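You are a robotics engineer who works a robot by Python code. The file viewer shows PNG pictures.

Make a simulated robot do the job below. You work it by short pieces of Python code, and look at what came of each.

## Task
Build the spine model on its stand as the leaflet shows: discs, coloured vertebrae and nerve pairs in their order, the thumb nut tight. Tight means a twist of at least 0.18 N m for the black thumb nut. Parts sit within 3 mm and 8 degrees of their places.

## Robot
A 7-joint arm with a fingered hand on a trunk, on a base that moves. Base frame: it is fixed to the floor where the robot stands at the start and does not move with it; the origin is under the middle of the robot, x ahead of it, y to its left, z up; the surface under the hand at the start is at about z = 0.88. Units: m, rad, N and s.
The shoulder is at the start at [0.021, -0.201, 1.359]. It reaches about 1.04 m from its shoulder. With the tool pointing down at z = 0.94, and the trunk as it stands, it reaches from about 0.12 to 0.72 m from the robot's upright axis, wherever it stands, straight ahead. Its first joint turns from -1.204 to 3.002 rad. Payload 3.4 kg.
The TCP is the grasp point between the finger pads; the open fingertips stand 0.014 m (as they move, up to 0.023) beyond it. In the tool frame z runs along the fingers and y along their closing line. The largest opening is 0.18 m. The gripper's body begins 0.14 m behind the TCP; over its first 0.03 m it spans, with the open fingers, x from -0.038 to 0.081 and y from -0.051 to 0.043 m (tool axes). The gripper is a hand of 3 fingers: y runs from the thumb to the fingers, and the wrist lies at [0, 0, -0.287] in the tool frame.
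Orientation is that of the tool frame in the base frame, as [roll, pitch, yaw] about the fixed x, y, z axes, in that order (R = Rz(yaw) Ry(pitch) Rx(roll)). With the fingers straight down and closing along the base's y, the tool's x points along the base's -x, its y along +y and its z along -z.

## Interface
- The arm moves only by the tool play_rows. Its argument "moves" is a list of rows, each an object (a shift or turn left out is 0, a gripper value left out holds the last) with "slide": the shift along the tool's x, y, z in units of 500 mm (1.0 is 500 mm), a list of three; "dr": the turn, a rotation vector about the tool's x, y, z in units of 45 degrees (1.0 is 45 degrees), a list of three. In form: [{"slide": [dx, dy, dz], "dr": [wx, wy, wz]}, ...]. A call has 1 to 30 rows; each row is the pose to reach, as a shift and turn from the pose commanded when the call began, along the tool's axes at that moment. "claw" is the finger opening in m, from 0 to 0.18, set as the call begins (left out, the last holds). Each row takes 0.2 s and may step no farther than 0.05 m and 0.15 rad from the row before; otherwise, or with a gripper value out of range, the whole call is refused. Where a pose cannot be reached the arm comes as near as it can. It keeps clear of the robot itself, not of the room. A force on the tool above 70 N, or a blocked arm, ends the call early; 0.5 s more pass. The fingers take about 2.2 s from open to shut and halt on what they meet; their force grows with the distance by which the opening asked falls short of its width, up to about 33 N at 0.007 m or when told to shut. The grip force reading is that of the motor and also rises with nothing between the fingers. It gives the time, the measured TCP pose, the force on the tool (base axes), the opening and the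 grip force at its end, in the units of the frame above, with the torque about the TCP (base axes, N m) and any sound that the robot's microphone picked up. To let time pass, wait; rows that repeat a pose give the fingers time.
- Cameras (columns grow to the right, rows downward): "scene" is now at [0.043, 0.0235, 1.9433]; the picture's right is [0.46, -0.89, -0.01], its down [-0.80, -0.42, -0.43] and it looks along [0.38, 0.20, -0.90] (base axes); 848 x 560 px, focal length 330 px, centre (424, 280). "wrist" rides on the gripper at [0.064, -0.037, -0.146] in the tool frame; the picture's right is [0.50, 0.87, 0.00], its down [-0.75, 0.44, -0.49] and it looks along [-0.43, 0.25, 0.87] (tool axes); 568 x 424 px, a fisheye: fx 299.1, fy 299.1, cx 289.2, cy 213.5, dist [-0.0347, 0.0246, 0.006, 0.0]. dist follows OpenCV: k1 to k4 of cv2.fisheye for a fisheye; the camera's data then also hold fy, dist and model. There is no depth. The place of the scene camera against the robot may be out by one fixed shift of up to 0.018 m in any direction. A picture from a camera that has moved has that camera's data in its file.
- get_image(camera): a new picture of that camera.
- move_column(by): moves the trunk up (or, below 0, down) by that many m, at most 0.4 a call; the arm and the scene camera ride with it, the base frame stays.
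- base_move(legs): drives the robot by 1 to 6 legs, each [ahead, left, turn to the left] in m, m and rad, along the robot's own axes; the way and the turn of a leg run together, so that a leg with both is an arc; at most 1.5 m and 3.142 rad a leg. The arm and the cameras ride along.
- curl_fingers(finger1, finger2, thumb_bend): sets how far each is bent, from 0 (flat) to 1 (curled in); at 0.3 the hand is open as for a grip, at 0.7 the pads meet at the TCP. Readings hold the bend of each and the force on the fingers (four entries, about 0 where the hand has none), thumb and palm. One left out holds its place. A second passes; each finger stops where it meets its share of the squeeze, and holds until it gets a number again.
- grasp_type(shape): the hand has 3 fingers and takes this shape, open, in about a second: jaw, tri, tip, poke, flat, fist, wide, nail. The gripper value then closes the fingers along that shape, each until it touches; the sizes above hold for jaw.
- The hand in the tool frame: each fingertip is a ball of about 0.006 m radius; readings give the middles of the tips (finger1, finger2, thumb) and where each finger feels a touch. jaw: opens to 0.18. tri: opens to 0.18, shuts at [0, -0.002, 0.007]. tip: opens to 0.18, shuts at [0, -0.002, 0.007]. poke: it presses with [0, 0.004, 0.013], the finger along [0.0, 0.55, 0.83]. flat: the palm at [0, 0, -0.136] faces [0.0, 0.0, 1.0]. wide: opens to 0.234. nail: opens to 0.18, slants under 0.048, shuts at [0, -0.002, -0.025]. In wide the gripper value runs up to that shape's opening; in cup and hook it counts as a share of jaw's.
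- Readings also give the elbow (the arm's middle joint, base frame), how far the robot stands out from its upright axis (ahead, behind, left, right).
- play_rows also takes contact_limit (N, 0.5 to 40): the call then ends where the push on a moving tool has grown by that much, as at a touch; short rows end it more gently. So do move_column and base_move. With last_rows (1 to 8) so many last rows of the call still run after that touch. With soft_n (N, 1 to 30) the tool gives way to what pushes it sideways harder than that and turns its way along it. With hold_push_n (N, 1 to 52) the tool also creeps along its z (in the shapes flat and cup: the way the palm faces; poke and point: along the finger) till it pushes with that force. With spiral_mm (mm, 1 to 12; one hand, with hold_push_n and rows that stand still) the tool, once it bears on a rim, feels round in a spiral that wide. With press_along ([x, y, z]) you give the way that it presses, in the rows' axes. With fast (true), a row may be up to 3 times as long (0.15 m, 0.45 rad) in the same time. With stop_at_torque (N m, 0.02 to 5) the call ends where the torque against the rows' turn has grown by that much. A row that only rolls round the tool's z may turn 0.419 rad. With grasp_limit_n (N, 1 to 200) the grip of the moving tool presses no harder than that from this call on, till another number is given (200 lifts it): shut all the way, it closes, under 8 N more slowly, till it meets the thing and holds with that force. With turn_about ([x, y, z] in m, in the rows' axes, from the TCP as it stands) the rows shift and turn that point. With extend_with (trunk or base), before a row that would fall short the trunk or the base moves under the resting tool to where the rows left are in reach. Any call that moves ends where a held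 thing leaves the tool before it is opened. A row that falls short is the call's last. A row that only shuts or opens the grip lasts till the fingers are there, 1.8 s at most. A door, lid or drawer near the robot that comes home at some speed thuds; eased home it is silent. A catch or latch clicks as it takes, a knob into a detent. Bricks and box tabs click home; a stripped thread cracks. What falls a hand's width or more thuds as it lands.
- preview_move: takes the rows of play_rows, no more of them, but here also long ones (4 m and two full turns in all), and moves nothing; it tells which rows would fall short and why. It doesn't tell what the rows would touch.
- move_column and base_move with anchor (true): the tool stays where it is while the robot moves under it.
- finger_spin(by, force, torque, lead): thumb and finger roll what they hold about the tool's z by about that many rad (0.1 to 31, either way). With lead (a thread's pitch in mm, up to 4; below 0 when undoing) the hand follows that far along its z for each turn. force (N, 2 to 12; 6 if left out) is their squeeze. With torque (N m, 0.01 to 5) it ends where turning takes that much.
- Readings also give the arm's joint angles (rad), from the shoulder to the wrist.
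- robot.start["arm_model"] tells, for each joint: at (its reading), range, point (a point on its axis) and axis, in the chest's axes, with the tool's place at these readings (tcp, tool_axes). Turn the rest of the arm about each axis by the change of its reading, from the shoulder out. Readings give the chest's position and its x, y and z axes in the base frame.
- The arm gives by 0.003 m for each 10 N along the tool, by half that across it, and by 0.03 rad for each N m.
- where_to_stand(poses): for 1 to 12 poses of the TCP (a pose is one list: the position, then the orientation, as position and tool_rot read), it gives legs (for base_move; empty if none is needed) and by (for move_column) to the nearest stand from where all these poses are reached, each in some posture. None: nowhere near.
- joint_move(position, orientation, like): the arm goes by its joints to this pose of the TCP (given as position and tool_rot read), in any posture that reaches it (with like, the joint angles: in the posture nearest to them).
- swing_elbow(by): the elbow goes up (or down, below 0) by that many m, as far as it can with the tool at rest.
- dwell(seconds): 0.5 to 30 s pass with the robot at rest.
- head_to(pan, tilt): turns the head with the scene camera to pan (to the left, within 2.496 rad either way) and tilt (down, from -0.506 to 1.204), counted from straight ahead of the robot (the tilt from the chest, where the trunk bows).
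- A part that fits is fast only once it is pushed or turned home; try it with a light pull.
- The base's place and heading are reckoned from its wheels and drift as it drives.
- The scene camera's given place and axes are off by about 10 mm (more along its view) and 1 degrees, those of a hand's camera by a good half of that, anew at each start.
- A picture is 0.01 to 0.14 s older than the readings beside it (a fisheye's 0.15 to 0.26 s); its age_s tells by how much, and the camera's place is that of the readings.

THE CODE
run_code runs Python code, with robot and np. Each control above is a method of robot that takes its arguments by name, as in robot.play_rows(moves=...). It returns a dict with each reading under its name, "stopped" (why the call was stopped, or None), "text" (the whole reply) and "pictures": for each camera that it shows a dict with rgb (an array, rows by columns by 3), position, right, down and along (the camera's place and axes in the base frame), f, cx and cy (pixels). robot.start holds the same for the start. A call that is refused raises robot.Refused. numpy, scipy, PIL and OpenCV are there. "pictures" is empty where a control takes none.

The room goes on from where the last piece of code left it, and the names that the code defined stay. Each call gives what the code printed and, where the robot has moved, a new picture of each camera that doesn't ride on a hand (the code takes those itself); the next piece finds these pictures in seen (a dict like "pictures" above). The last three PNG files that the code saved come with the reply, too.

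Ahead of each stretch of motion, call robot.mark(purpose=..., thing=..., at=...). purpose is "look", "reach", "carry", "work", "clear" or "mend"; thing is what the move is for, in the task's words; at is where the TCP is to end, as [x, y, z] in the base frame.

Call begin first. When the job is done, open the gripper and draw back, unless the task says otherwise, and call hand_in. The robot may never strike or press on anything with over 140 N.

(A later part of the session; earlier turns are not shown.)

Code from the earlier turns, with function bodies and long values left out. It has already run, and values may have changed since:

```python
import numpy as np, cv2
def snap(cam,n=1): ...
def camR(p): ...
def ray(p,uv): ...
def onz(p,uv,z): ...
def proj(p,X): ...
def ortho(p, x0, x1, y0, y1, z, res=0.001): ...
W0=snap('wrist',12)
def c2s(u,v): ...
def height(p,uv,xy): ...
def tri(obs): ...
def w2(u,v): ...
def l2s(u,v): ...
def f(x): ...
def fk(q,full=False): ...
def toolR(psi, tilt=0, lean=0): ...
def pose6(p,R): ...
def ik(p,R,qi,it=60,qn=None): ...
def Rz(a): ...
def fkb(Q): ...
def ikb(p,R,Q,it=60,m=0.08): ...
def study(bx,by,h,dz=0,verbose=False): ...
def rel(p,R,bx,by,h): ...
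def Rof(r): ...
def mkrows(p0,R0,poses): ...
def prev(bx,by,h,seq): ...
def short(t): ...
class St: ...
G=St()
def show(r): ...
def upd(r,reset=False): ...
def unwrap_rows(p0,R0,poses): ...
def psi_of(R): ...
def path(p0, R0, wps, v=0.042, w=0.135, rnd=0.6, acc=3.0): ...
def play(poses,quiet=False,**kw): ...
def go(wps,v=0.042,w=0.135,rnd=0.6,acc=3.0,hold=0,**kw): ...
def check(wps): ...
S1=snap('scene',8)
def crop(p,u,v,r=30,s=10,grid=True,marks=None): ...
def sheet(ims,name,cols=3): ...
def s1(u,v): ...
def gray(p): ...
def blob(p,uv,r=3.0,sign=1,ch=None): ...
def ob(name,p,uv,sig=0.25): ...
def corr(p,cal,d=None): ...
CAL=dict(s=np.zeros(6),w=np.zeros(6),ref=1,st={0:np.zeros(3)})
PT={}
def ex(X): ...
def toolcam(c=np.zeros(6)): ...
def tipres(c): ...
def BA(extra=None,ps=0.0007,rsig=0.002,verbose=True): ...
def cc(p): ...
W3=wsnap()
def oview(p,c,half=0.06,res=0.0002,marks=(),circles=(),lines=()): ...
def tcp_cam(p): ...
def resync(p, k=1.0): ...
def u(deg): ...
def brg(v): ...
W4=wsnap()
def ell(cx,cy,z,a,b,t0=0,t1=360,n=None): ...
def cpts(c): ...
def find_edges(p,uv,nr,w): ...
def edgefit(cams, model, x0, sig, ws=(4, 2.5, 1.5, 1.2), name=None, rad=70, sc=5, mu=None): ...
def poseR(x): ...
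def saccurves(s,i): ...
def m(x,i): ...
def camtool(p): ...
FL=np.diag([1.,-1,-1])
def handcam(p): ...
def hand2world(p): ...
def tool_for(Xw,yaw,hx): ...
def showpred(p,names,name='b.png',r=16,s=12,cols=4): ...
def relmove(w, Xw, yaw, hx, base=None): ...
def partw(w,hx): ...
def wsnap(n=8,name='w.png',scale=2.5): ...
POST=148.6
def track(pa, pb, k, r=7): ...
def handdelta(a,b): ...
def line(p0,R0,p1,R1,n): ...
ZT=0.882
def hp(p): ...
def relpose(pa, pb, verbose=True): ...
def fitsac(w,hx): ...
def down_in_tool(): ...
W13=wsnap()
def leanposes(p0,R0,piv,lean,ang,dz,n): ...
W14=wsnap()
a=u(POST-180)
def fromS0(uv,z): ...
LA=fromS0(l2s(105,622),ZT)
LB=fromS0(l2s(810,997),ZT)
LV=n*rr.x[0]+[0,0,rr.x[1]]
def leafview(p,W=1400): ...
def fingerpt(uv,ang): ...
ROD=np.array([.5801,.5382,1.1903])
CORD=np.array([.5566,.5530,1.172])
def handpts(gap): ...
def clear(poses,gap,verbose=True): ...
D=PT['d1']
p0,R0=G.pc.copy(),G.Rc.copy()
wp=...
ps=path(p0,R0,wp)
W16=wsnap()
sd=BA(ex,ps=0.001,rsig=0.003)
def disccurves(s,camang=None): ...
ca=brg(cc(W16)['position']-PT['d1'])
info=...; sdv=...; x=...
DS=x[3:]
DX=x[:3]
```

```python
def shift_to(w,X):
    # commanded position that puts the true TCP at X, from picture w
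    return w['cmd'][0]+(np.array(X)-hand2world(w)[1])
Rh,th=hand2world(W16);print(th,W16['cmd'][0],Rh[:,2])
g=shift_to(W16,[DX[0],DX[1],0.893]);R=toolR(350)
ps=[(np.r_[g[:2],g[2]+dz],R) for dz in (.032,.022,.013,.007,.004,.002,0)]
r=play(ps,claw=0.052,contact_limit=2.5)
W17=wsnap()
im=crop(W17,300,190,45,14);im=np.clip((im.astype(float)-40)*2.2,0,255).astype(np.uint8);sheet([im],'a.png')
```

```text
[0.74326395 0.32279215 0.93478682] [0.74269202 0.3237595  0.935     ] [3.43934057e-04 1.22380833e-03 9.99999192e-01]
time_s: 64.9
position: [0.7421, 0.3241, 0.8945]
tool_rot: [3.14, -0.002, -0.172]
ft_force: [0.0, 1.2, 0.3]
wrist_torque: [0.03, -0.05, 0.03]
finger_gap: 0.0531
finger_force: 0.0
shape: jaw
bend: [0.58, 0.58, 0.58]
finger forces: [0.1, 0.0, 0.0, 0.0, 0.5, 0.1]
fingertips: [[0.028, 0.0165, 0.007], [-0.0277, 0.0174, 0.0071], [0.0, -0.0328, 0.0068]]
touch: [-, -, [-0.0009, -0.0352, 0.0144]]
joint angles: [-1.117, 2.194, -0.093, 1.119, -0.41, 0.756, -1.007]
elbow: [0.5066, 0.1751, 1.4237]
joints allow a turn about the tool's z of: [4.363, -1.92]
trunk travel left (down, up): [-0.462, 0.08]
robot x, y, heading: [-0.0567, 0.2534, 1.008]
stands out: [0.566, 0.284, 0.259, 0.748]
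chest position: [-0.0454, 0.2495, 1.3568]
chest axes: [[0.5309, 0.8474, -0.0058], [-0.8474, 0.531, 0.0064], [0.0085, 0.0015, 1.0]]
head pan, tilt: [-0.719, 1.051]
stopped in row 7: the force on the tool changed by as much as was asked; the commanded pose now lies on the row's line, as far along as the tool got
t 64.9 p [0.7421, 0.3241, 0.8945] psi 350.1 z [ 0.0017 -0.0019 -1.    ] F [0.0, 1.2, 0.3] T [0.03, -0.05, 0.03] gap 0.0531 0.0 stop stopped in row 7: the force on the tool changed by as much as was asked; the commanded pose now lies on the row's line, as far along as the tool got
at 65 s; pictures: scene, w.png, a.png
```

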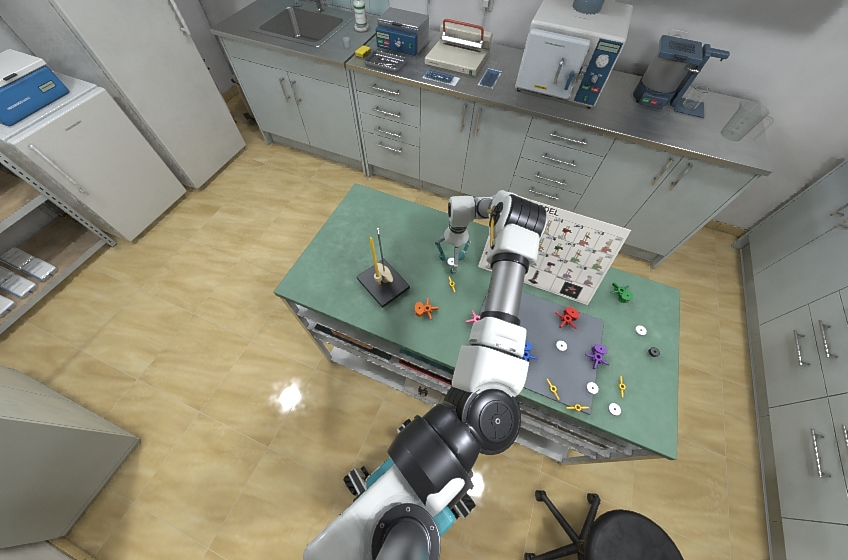

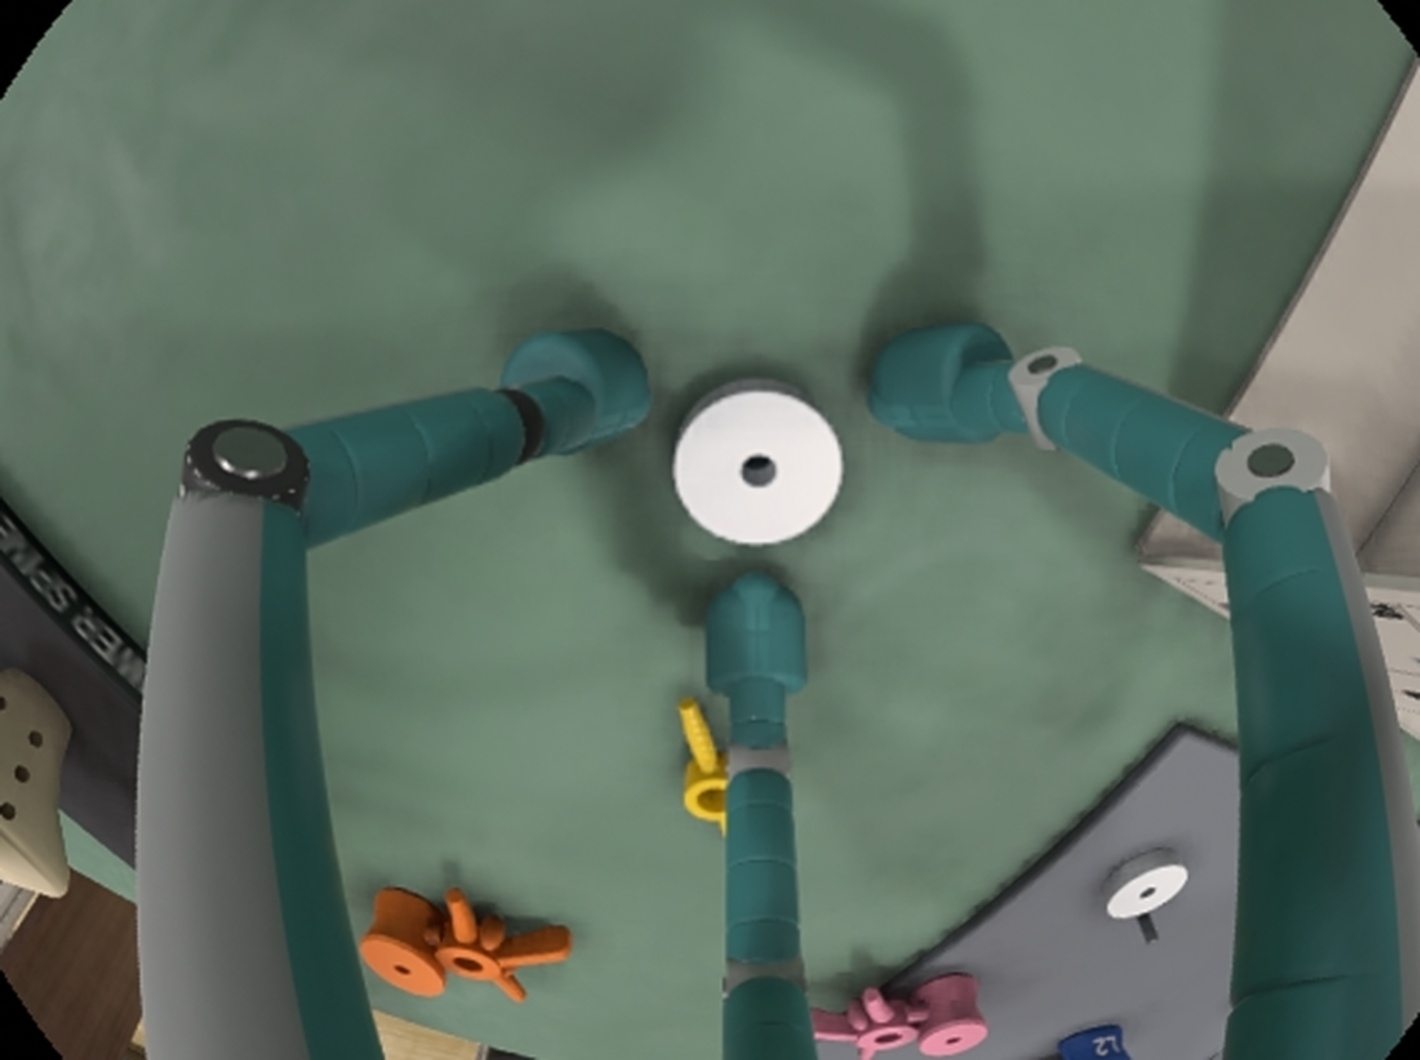

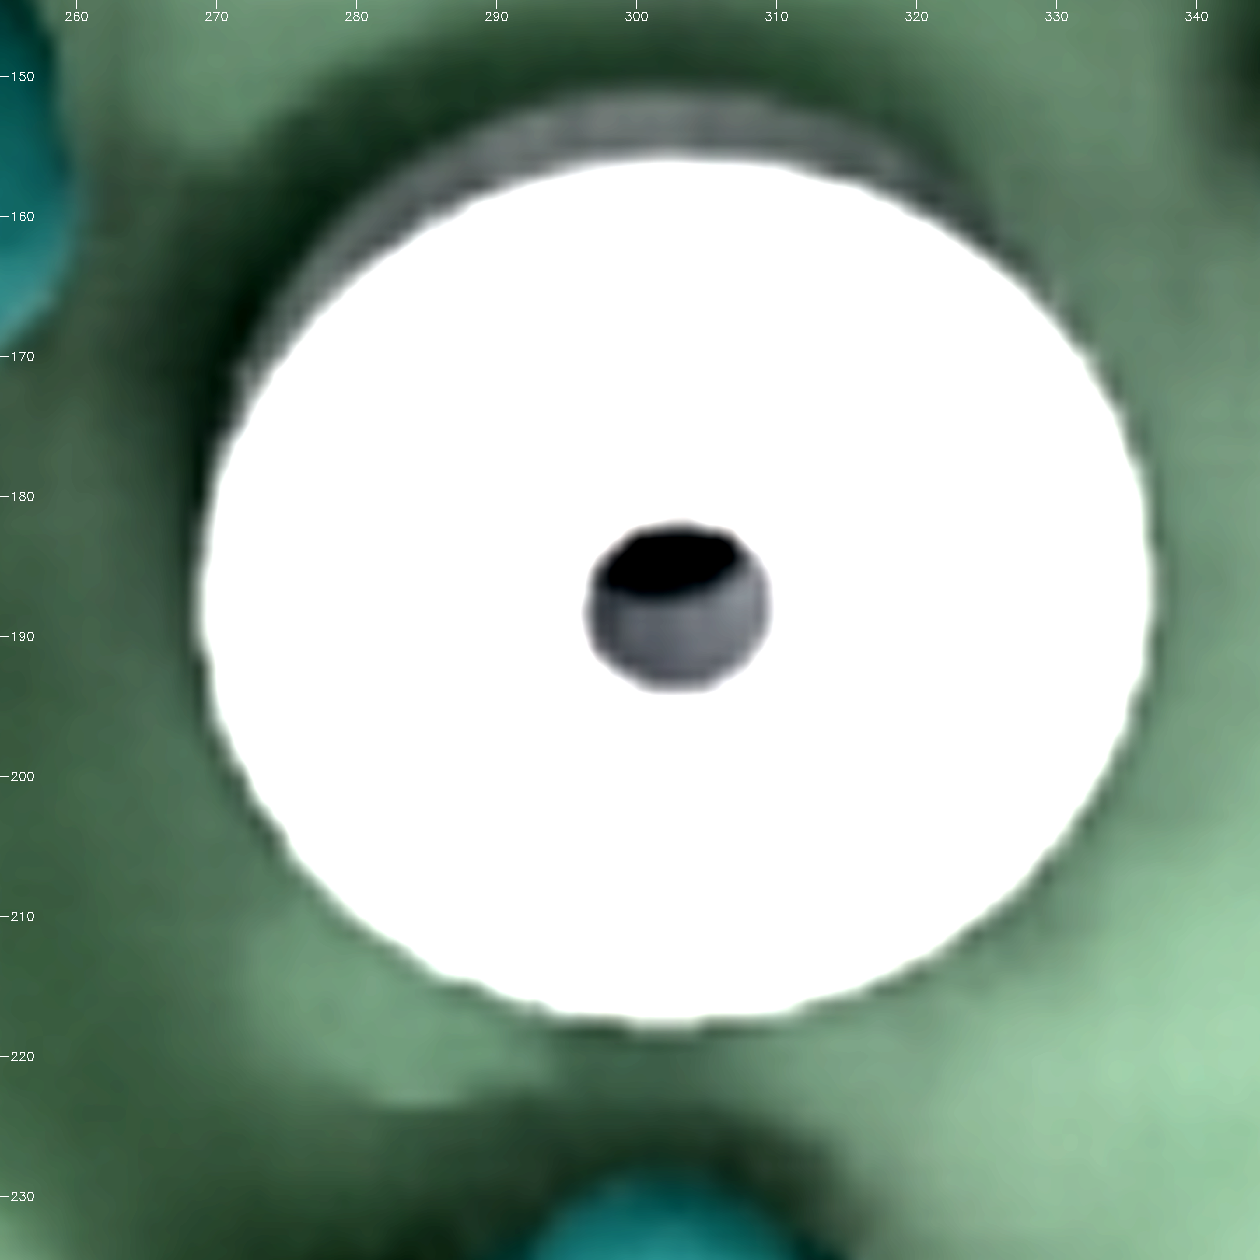

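```python
def fitdisc(w,hx=None,name=None,ws=(5,3,1.5,1.2)):
    hx=np.array([0,0,-.0052,0,0,0.]) if hx is None else hx
    def m(x,i): return poseR(np.r_[x,0]),x[:3],disccurves(DS,30)
    x,sdv,info=edgefit([handcam(w)],m,hx[:5],[.003]*3+[.05]*2,ws=ws,name=name,rad=45,sc=8)
    print('disc',(x[:3]*1000).round(1),np.degrees(x[3:]).round(1),np.degrees(sdv[3:]).round(1),info);return np.r_[x,0]
fitdisc(W17)
r=play([(G.pc+[0,0,.0003],G.Rc)],claw=0.0,grasp_limit_n=4);print(r['finger forces'],r['fingertips'])
w=wsnap(name=None);HX=fitdisc(w,name='a.png')
REF=W13;RTIP=onz(cc(REF),(324.4,221.2),PT['rodtip'][2]);CTIP=onz(cc(REF),(263.7,226.8),PT['cordtip'][2]);print(RTIP,CTIP,brg(CTIP-RTIP))
```

```text
disc [ 0.1 -0.2 -4.5] [0.3 0.2] [0.4 0.4] [(np.float64(1.0), 0.13)]
t 65.7 p [0.7422, 0.3243, 0.8946] psi 350.1 z [ 0.0017 -0.0019 -1.    ] F [0.5, 0.7, 0.3] T [-0.03, -0.02, -0.02] gap 0.0342 0.0 stop None
[0.2, 0.1, 0.0, 0.1, 1.0, 0.0] [[0.0204, 0.012, 0.0062], [-0.0212, 0.0119, 0.0064], [0.0003, -0.0227, 0.0065]]
disc [ 0.2 -0.3 -4.6] [0.3 0.1] [0.4 0.4] [(np.float64(1.0), 0.13)]
[0.58058573 0.53703484 1.19162114] [0.55728192 0.55183084 1.1717732 ] 147.58782569215518
at 66 s; pictures: scene, a.png
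```

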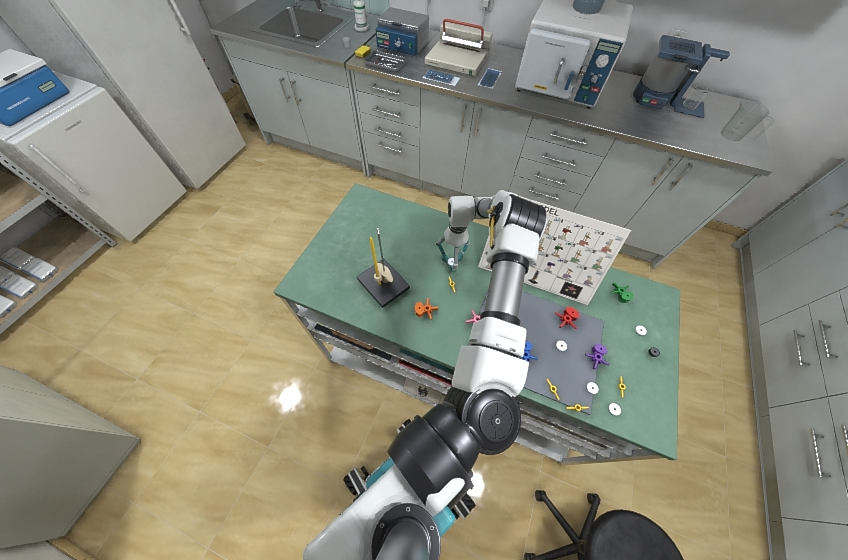

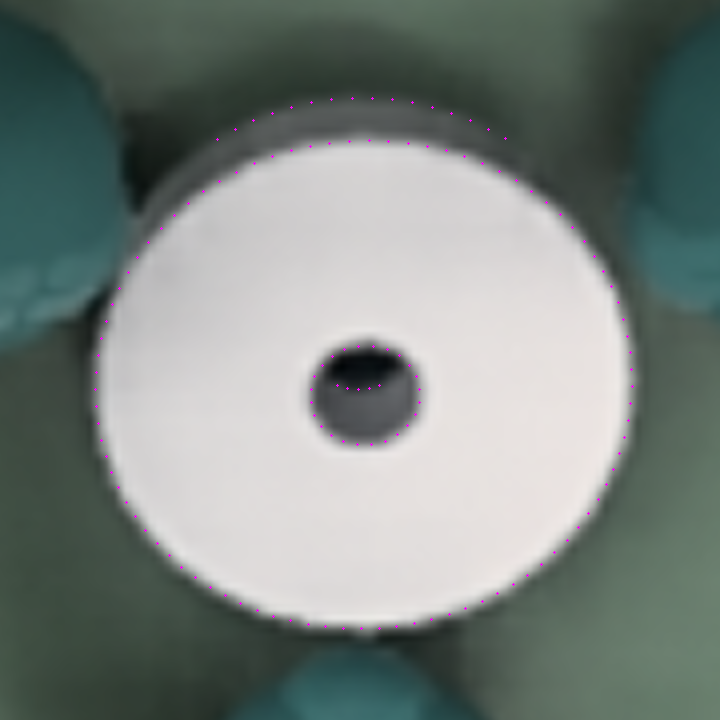

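```python
r=play([(G.pc,G.Rc)]*3,claw=0.0,grasp_limit_n=4);print(r['finger forces'],r['fingertips'])
w=wsnap(name=None);HX=fitdisc(w)
ROD=RTIP.copy();CORD=CTIP.copy();POST=147.9;ANT=POST-180;a=u(ANT)
if min(r['finger forces'][0],r['finger forces'][1],r['finger forces'][4])>1.5:
    R=toolR(ANT+30);tgt=RTIP+[0,0,.008+.005]-(R@FL)@HX[:3]
    p0=G.pc.copy();wp=[(p0+[0,0,.05],G.Rc),(np.r_[ROD[:2]+.13*u(-50),1.21],R),(tgt+[0,0,.025]+.03*u(-50),R),(tgt+[0,0,.012],R),(tgt,R)]
    ps=path(p0,G.Rc,wp,rnd=.4);clear(ps,.035);print(check(wp),len(ps))
    robot.mark(purpose='carry',thing='disc 1',at=[float(v) for v in tgt])
    play(ps+[ps[-1]]*3)
    W18=wsnap();HX=fitdisc(W18,HX,name='a.png');relpose(REF,W18)
    X,Rp=partw(W18,HX);print(((X-.008*Rp[:,2]-RTIP)*1000).round(2),Rp[:,2].round(3),'hand-cmd',((hand2world(W18)[1]-G.pc)*1000).round(1))
    showpred(W18,['cordtip','pB','pC','pD'])
```

```text
t 66.5 p [0.7422, 0.3242, 0.8947] psi 350.1 z [ 0.0014 -0.0039 -1.    ] F [0.2, -0.9, 1.4] T [0.0, -0.02, -0.03] gap 0.0306 4.2 stop None
[3.9, 3.0, 0.0, 0.1, 3.5, 0.1] [[0.0191, 0.0112, 0.0076], [-0.0203, 0.0117, 0.0071], [-0.0003, -0.0201, 0.0059]]
disc [-0.7 -2.4 -4.6] [0.8 0.3] [0.4 0.4] [(np.float64(0.88), 0.16)]
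Traceback (most recent call last):
  File "code47", line 7, in <module>
    p0=G.pc.copy();wp=[(p0+[0,0,.05],G.Rc),(np.r_[ROD[:2]+.13*u(-50),1.21],R),(tgt+[0,0,.025]+.03*u(-50),R),(tgt+[0,0,.012],R),(tgt,R)]
                                                  ~~~~~~~^~~~~~~~~~~
ValueError: operands could not be broadcast together with shapes (2,) (3,)
at 67 s; pictures: scene
```

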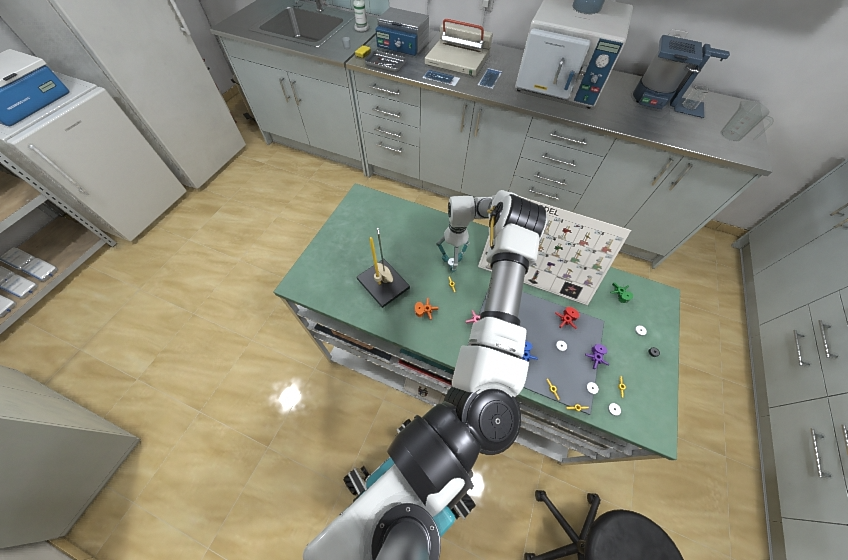

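```python
def at(X,z): return np.array([X[0],X[1],z])
R=toolR(ANT+30);tgt=RTIP+[0,0,.008+.005]-(R@FL)@HX[:3]
p0=G.pc.copy();wp=[(p0+[0,0,.05],G.Rc),(at(ROD+.13*u(-50),1.21),R),(tgt+[0,0,.025]+.03*u(-50),R),(tgt+[0,0,.012],R),(tgt,R)]
ps=path(p0,G.Rc,wp,rnd=.4);clear(ps,.035);print(check(wp),len(ps))
robot.mark(purpose='carry',thing='disc 1',at=[float(v) for v in tgt])
play(ps+[ps[-1]]*3)
W18=wsnap();HX=fitdisc(W18,HX,name='a.png');relpose(REF,W18)
X,Rp=partw(W18,HX);print(((X-.008*Rp[:,2]-RTIP)*1000).round(2),Rp[:,2].round(3),'hand-cmd',((hand2world(W18)[1]-G.pc)*1000).round(1))
showpred(W18,['cordtip','pB','pC','pD'])
```

```text
clear {'rod': 0.017, 'cord': 0.032, 'leaf': 0.053, 'table': 0.01}
every row is in reach 14
t 70.0 p [0.5816, 0.5398, 1.2084] psi 357.5 z [-1.e-03 -5.e-04 -1.e+00] F [-0.5, 0.7, 0.2] T [-0.02, 0.02, 0.01] gap 0.0305 4.3 stop None
disc [-0.9 -2.3 -4.8] [1.2 0.9] [0.5 0.5] [(np.float64(0.81), 0.19)]
relpose n 13 25 med 0.36 0.33 d [-1.8 -0.5  1.2 -0.7  0.   0.5] sd [0.48 0.29 0.31 0.21 0.38 0.31]
[-0.72 -0.04  5.39] [ 0.015 -0.019  1.   ] hand-cmd [-0.4 -0.3  0.5]
cordtip [265.4 188. ]; pB [349.4 131.6]; pC [297.7  41.3]; pD [223.3  86.8];
at 70 s; pictures: scene, w.png, a.png, b.png
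```

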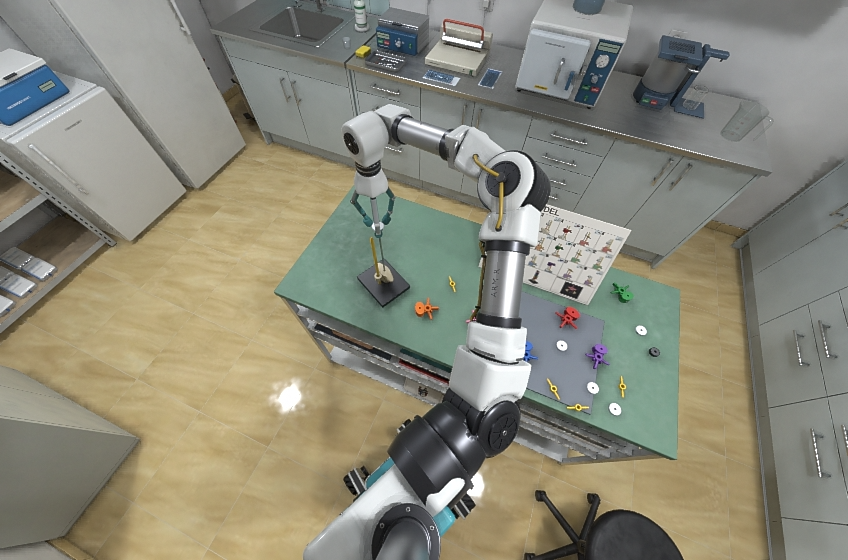

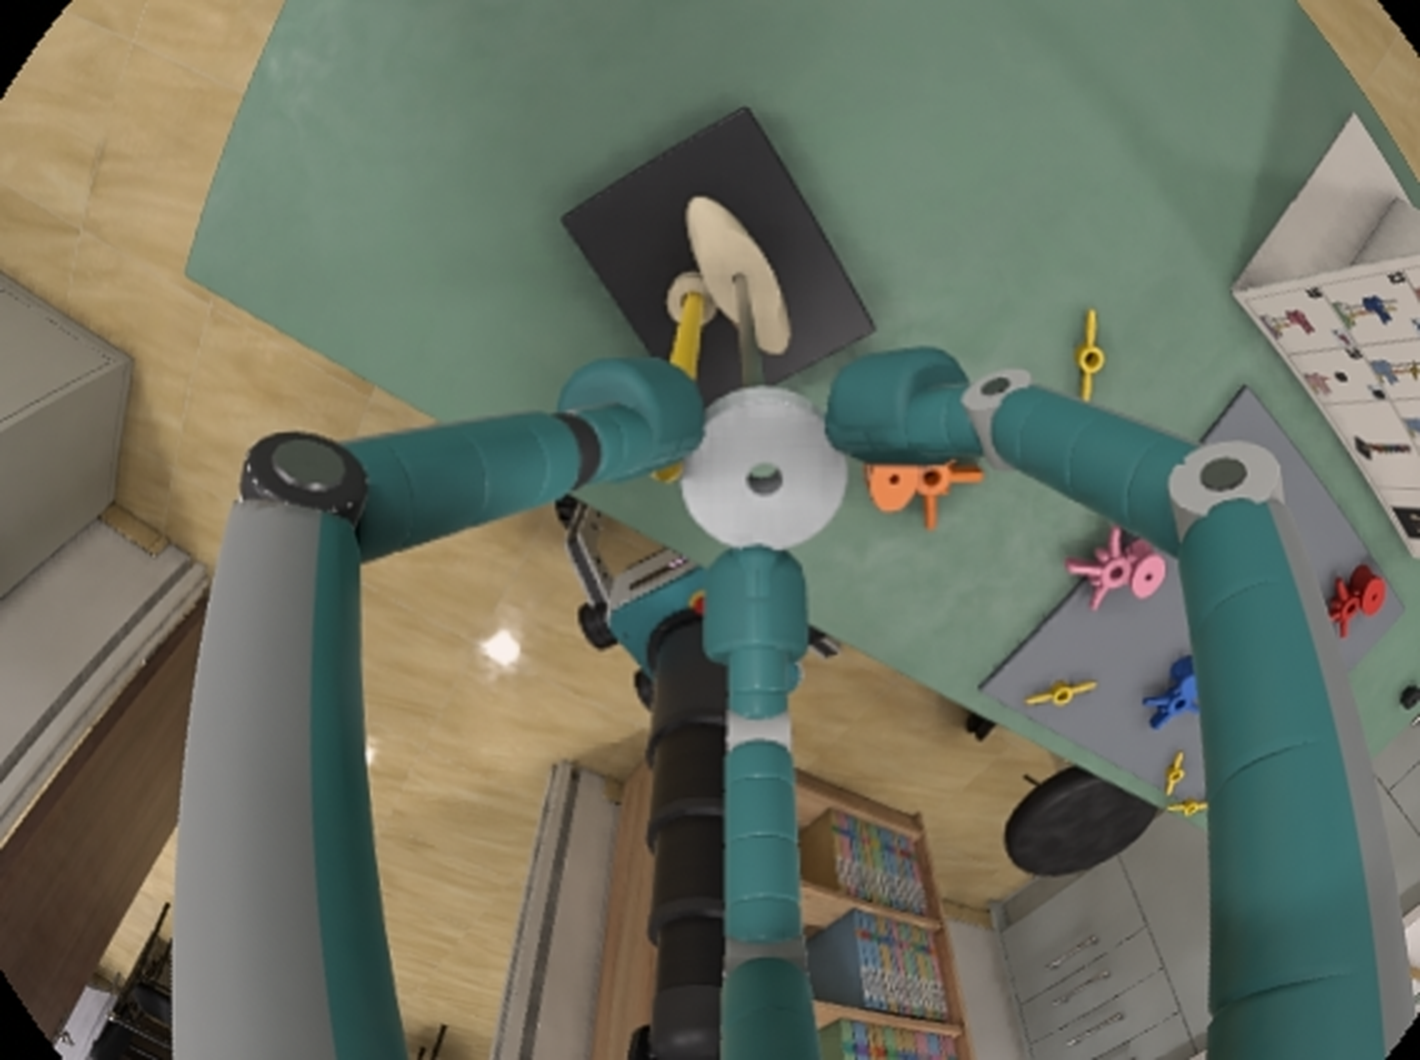

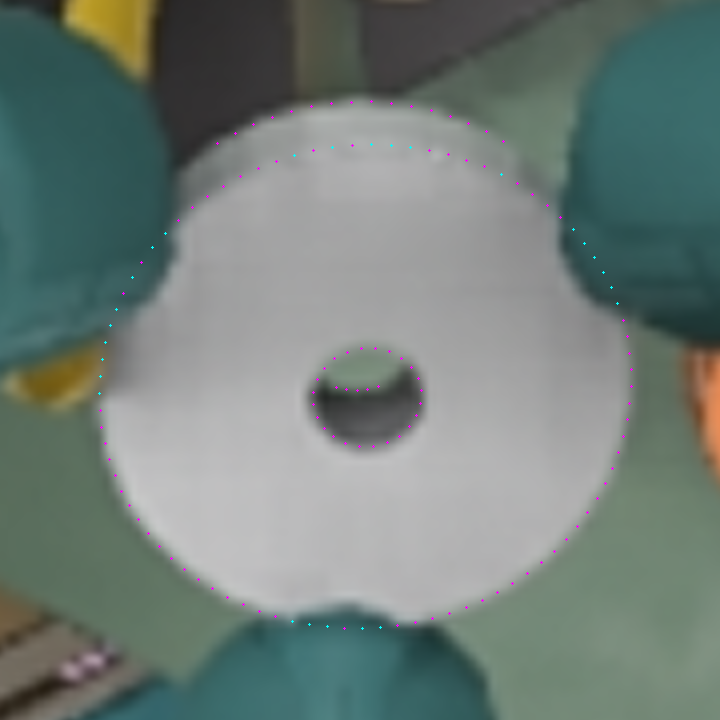

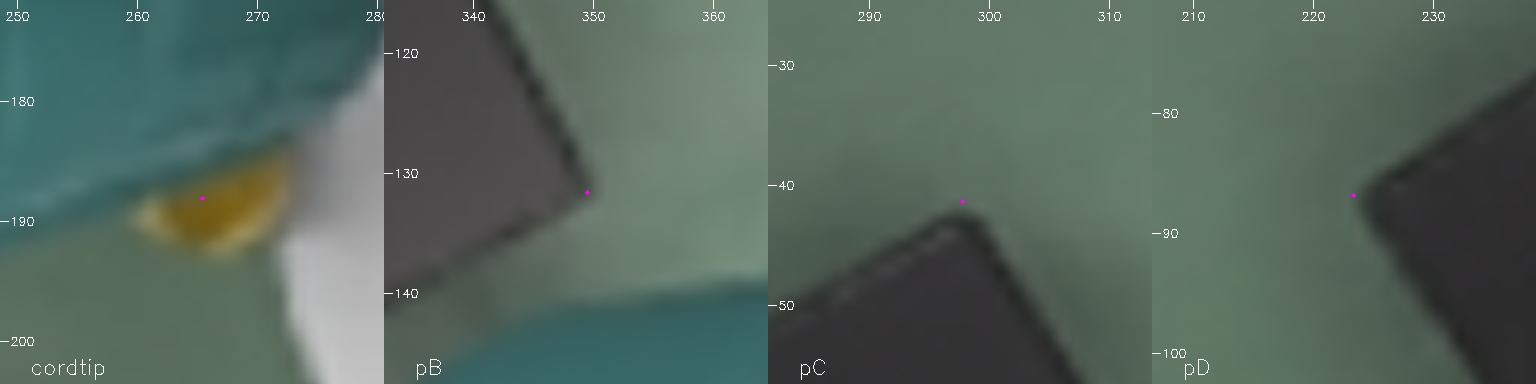

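```python
p0=G.pc.copy();c=np.array([.0004,-.0004,0])
robot.mark(purpose='carry',thing='disc 1',at=[0.582,0.539,0.975])
r=play([(p0+c+[0,0,-dz],G.Rc) for dz in (.001,.003,.005,.007,.009,.012,.016,.021,.026,.031,.036)],contact_limit=2.5)
W19=wsnap();hx=fitdisc(W19,HX,name='a.png');print(r['finger forces'])
```

```text
t 72.8 p [0.5818, 0.5399, 1.1723] psi 357.5 z [-1.e-03 -5.e-04 -1.e+00] F [0.5, -0.5, 0.3] T [0.0, 0.01, -0.02] gap 0.0305 4.0 stop None
disc [-1.  -2.3 -4.8] [1.3 0.2] [0.5 0.5] [(np.float64(0.73), 0.22)]
[3.6, 3.6, 0.0, 0.0, 3.4, 0.0]
at 73 s; pictures: scene, w.png, a.png
```

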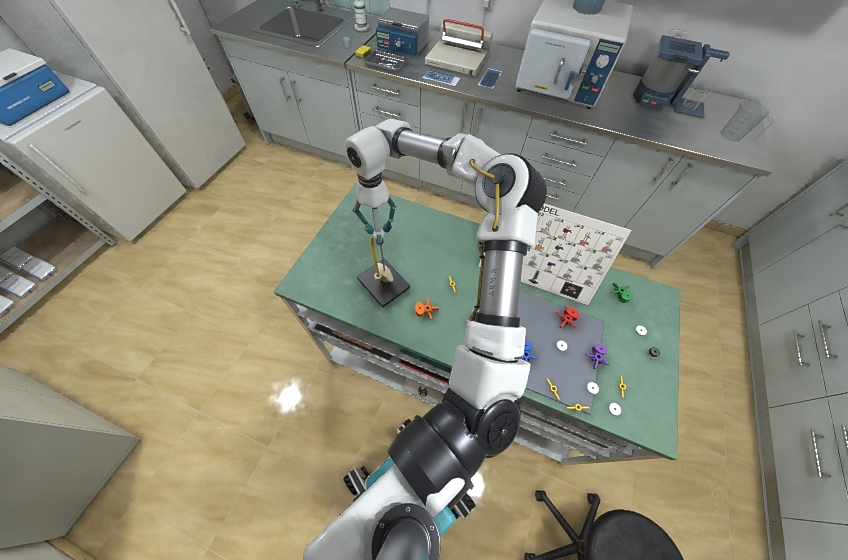

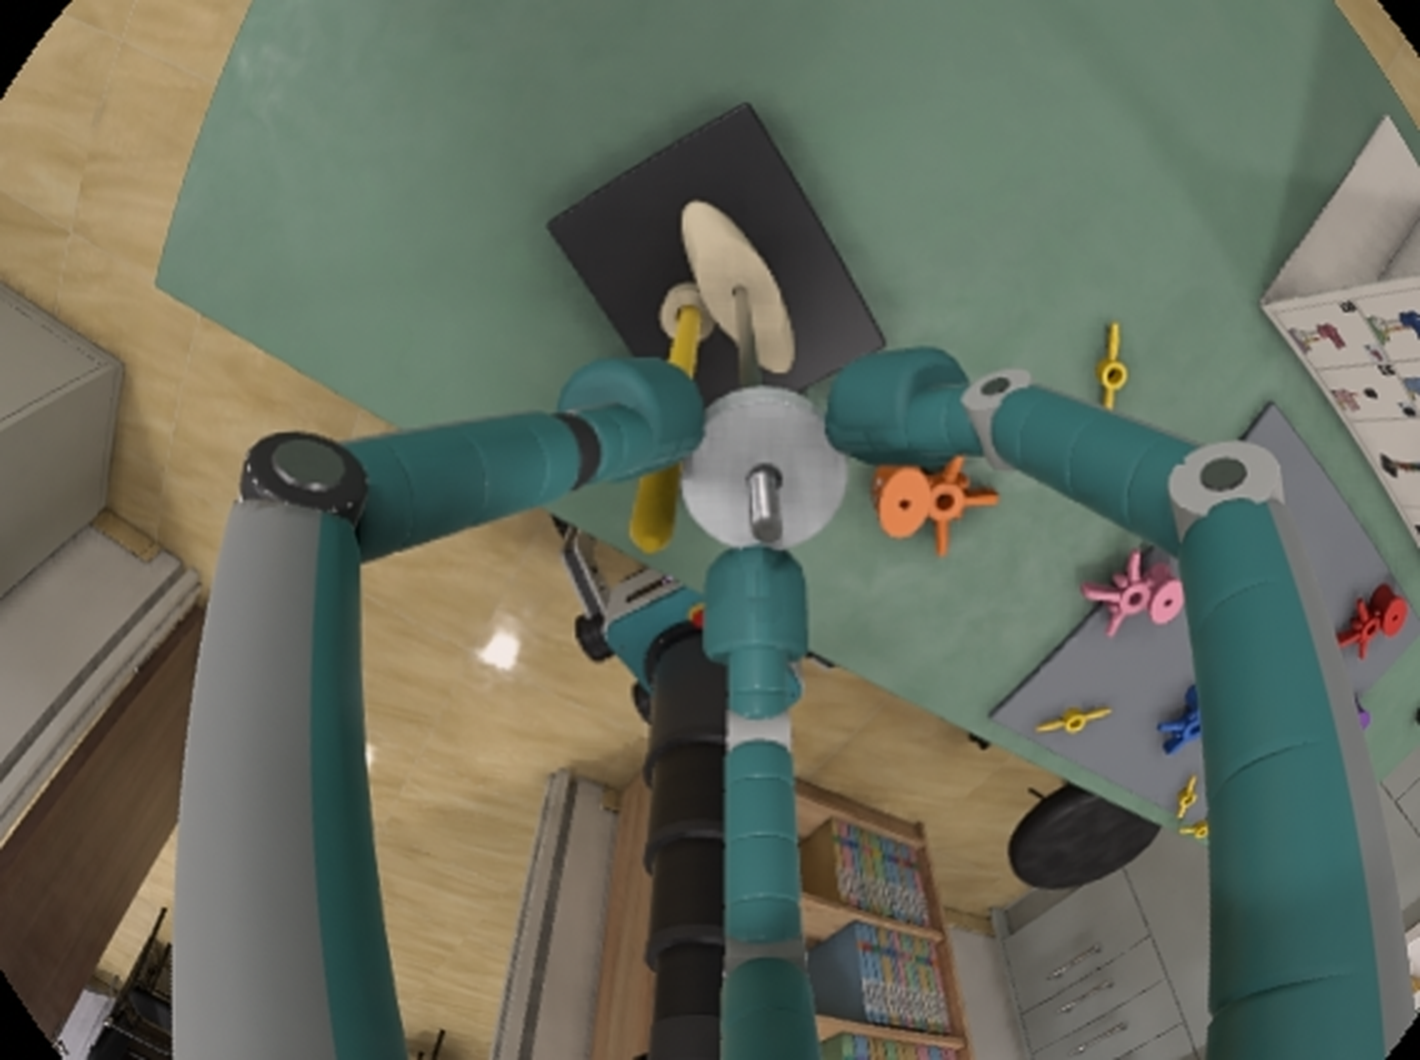

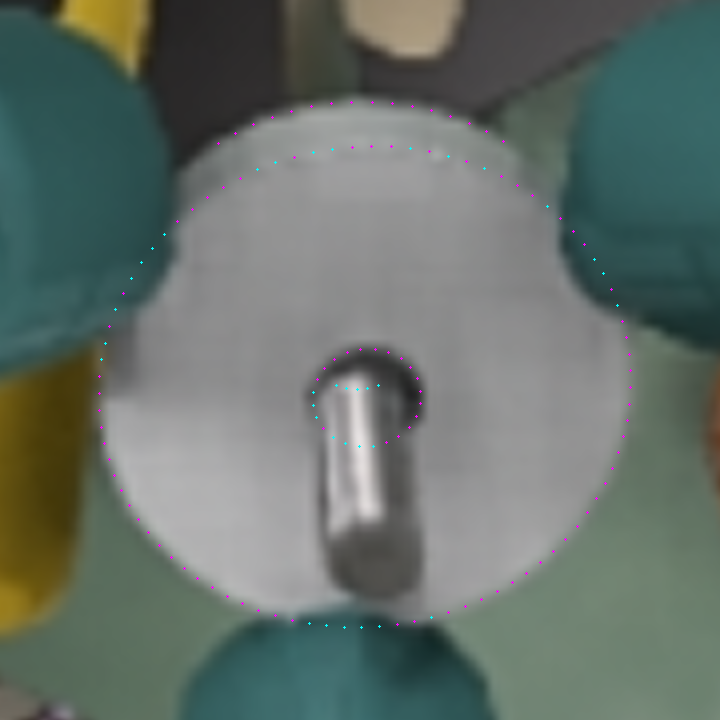

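```python
sheet([crop(W19,285,205,35,16)],'b.png')
ps=leanposes(G.pc,G.Rc,[-.001,.0023,.0088],ANT,19.5,-.105,12)
end=(ps[-1][0]-[0,0,.092],ps[-1][1]);clear(line(*ps[-1],*end,20),.031);print(check([ps[5],ps[-1],end]))
r=play(ps,contact_limit=4,grasp_limit_n=2);print(r['finger forces'],r['fingertips'])
W20=wsnap();sheet([crop(W20,303,190,55,10)],'a.png')
```

```text
clear {'rod': 0.004, 'cord': 0.013, 'leaf': 0.301, 'table': 0.074}
every row is in reach
t 77.6 p [0.5832, 0.5378, 1.0673] psi 359.3 z [-0.285   0.1801 -0.9415] F [-1.2, -0.5, 0.9] T [0.01, 0.0, -0.04] gap 0.0324 1.3 stop None
[1.8, 1.9, 0.0, 0.1, 1.8, 0.1] [[0.0197, 0.0122, 0.0053], [-0.021, 0.0122, 0.0069], [-0.0003, -0.0201, 0.0059]]
at 78 s; pictures: scene, b.png, w.png, a.png
```

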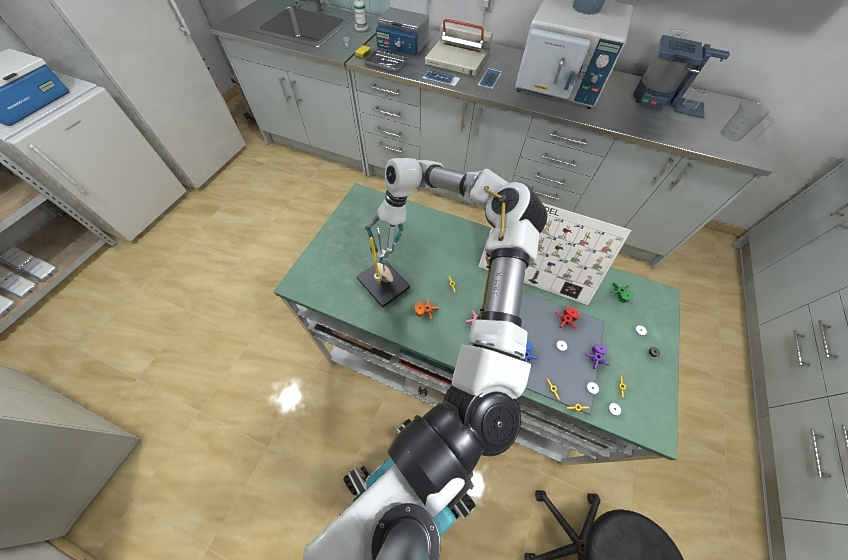

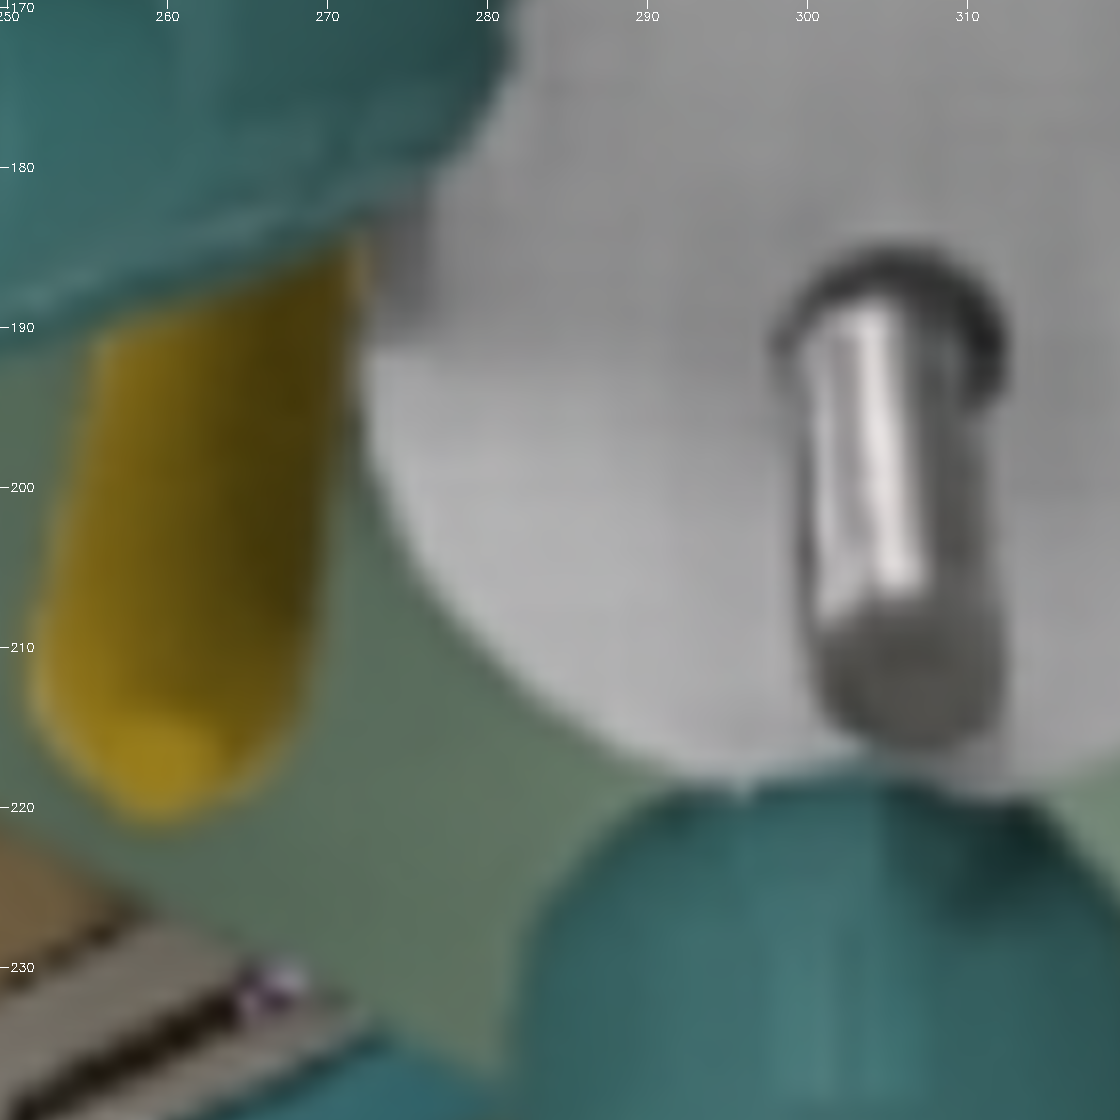

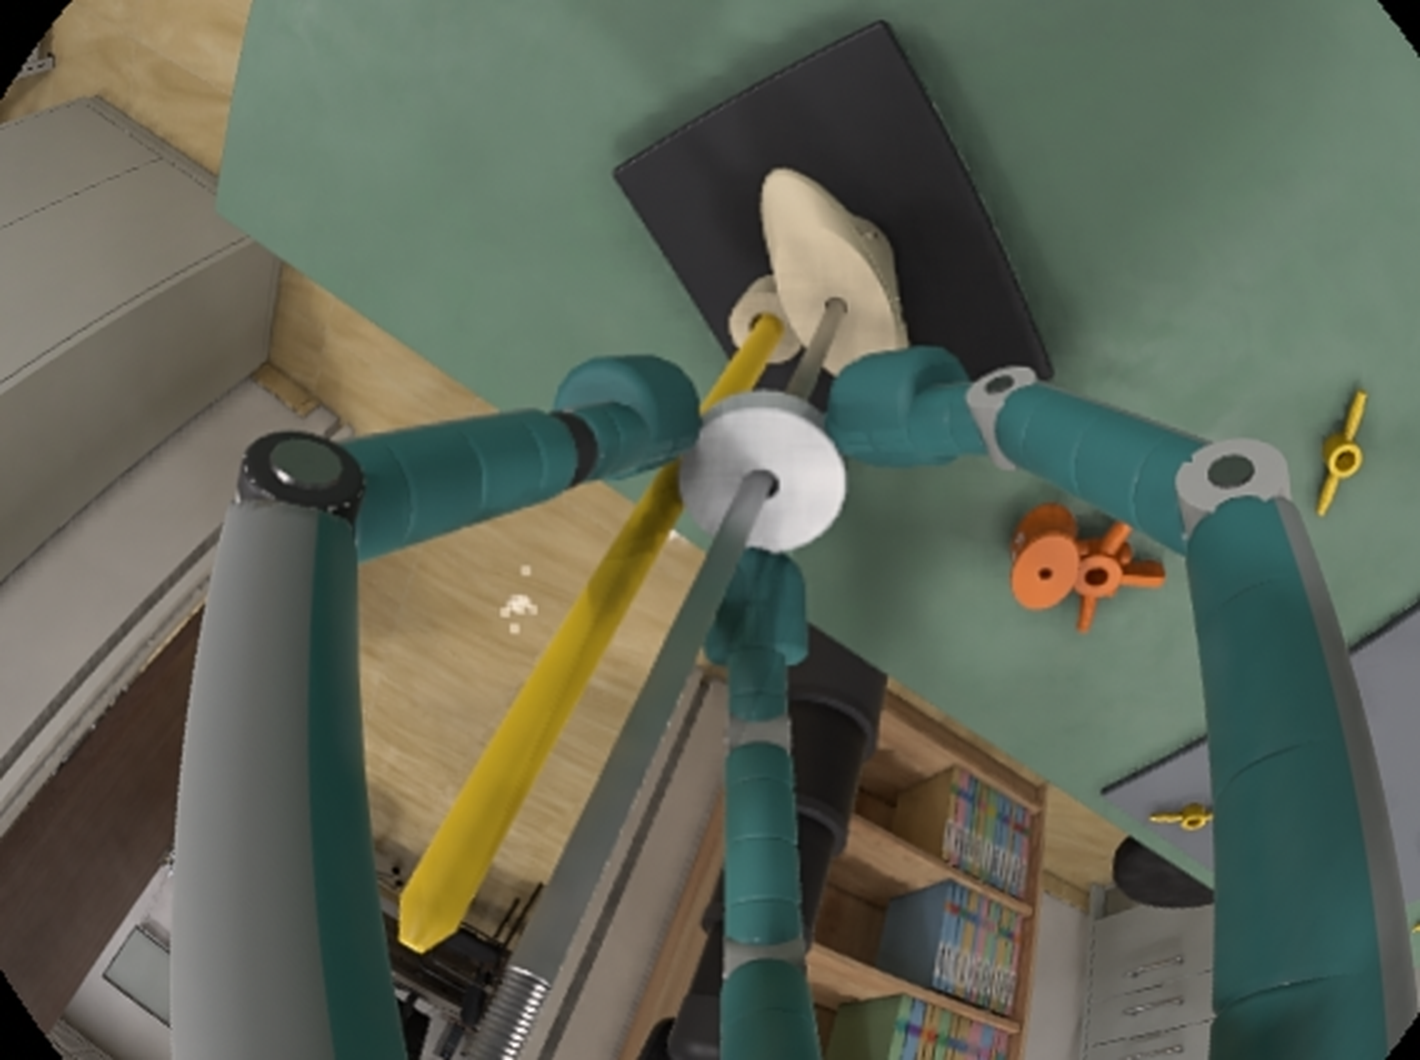

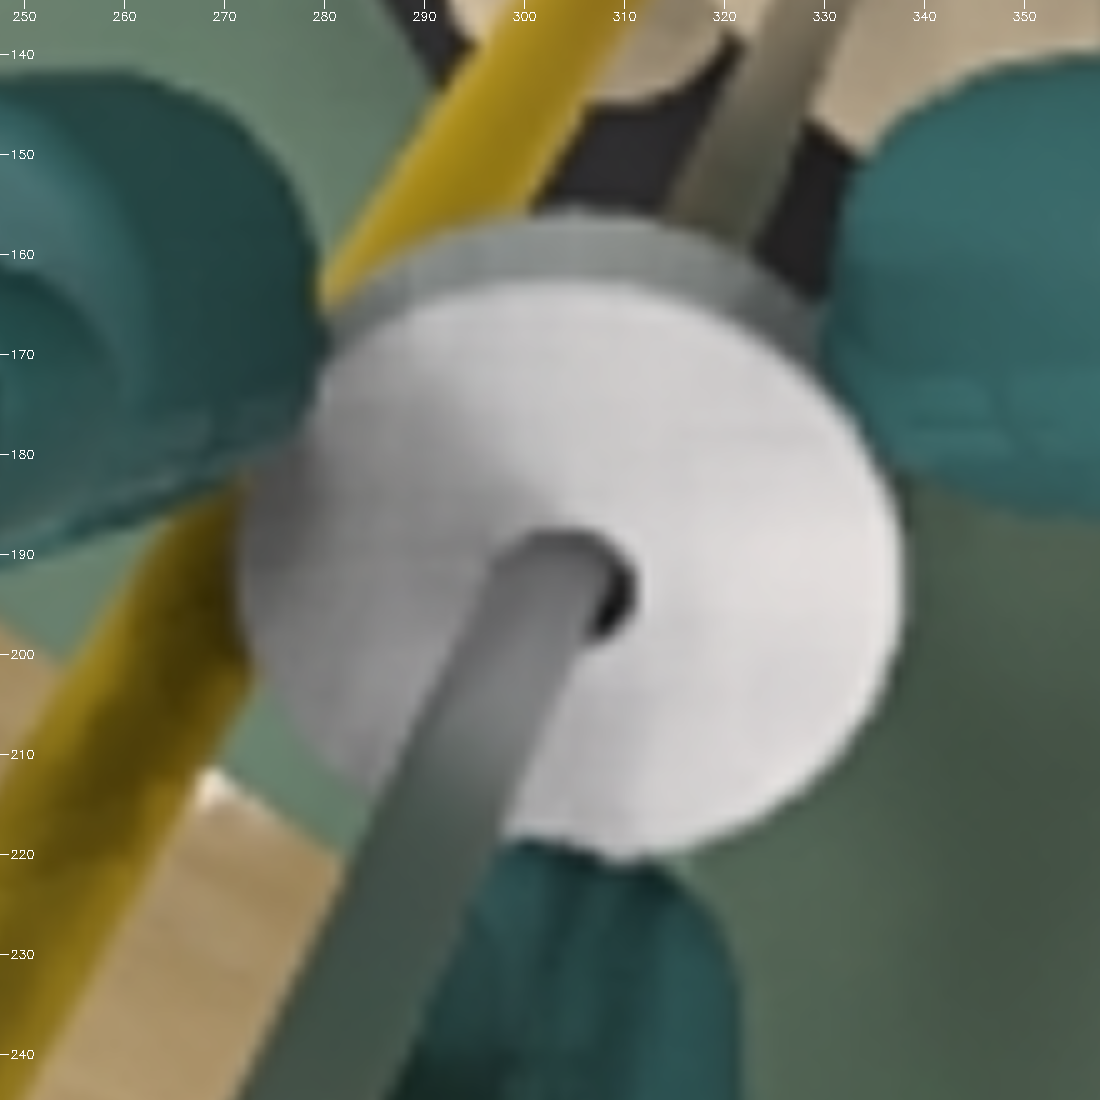

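```python
p0=G.pc.copy()
r=play([(p0+[0,0,-dz],G.Rc) for dz in (.008,.02,.035,.05,.065,.078,.085,.089,.0915)],contact_limit=3);print(r['finger forces'])
W21=wsnap();sheet([crop(W21,303,180,70,8)],'a.png')
print(height(cc(W21),(305,193),ROD[:2]))
```

```text
t 82.0 p [0.5825, 0.5385, 0.9774] psi 359.3 z [-0.285   0.1801 -0.9415] F [-0.3, -0.5, 0.7] T [-0.06, 0.0, 0.0] gap 0.0316 1.7 stop None
[1.4, 2.0, 0.0, 0.0, 1.9, 0.0]
[0.58073526 0.53600136 0.97623833]
at 82 s; pictures: scene, w.png, a.png
```

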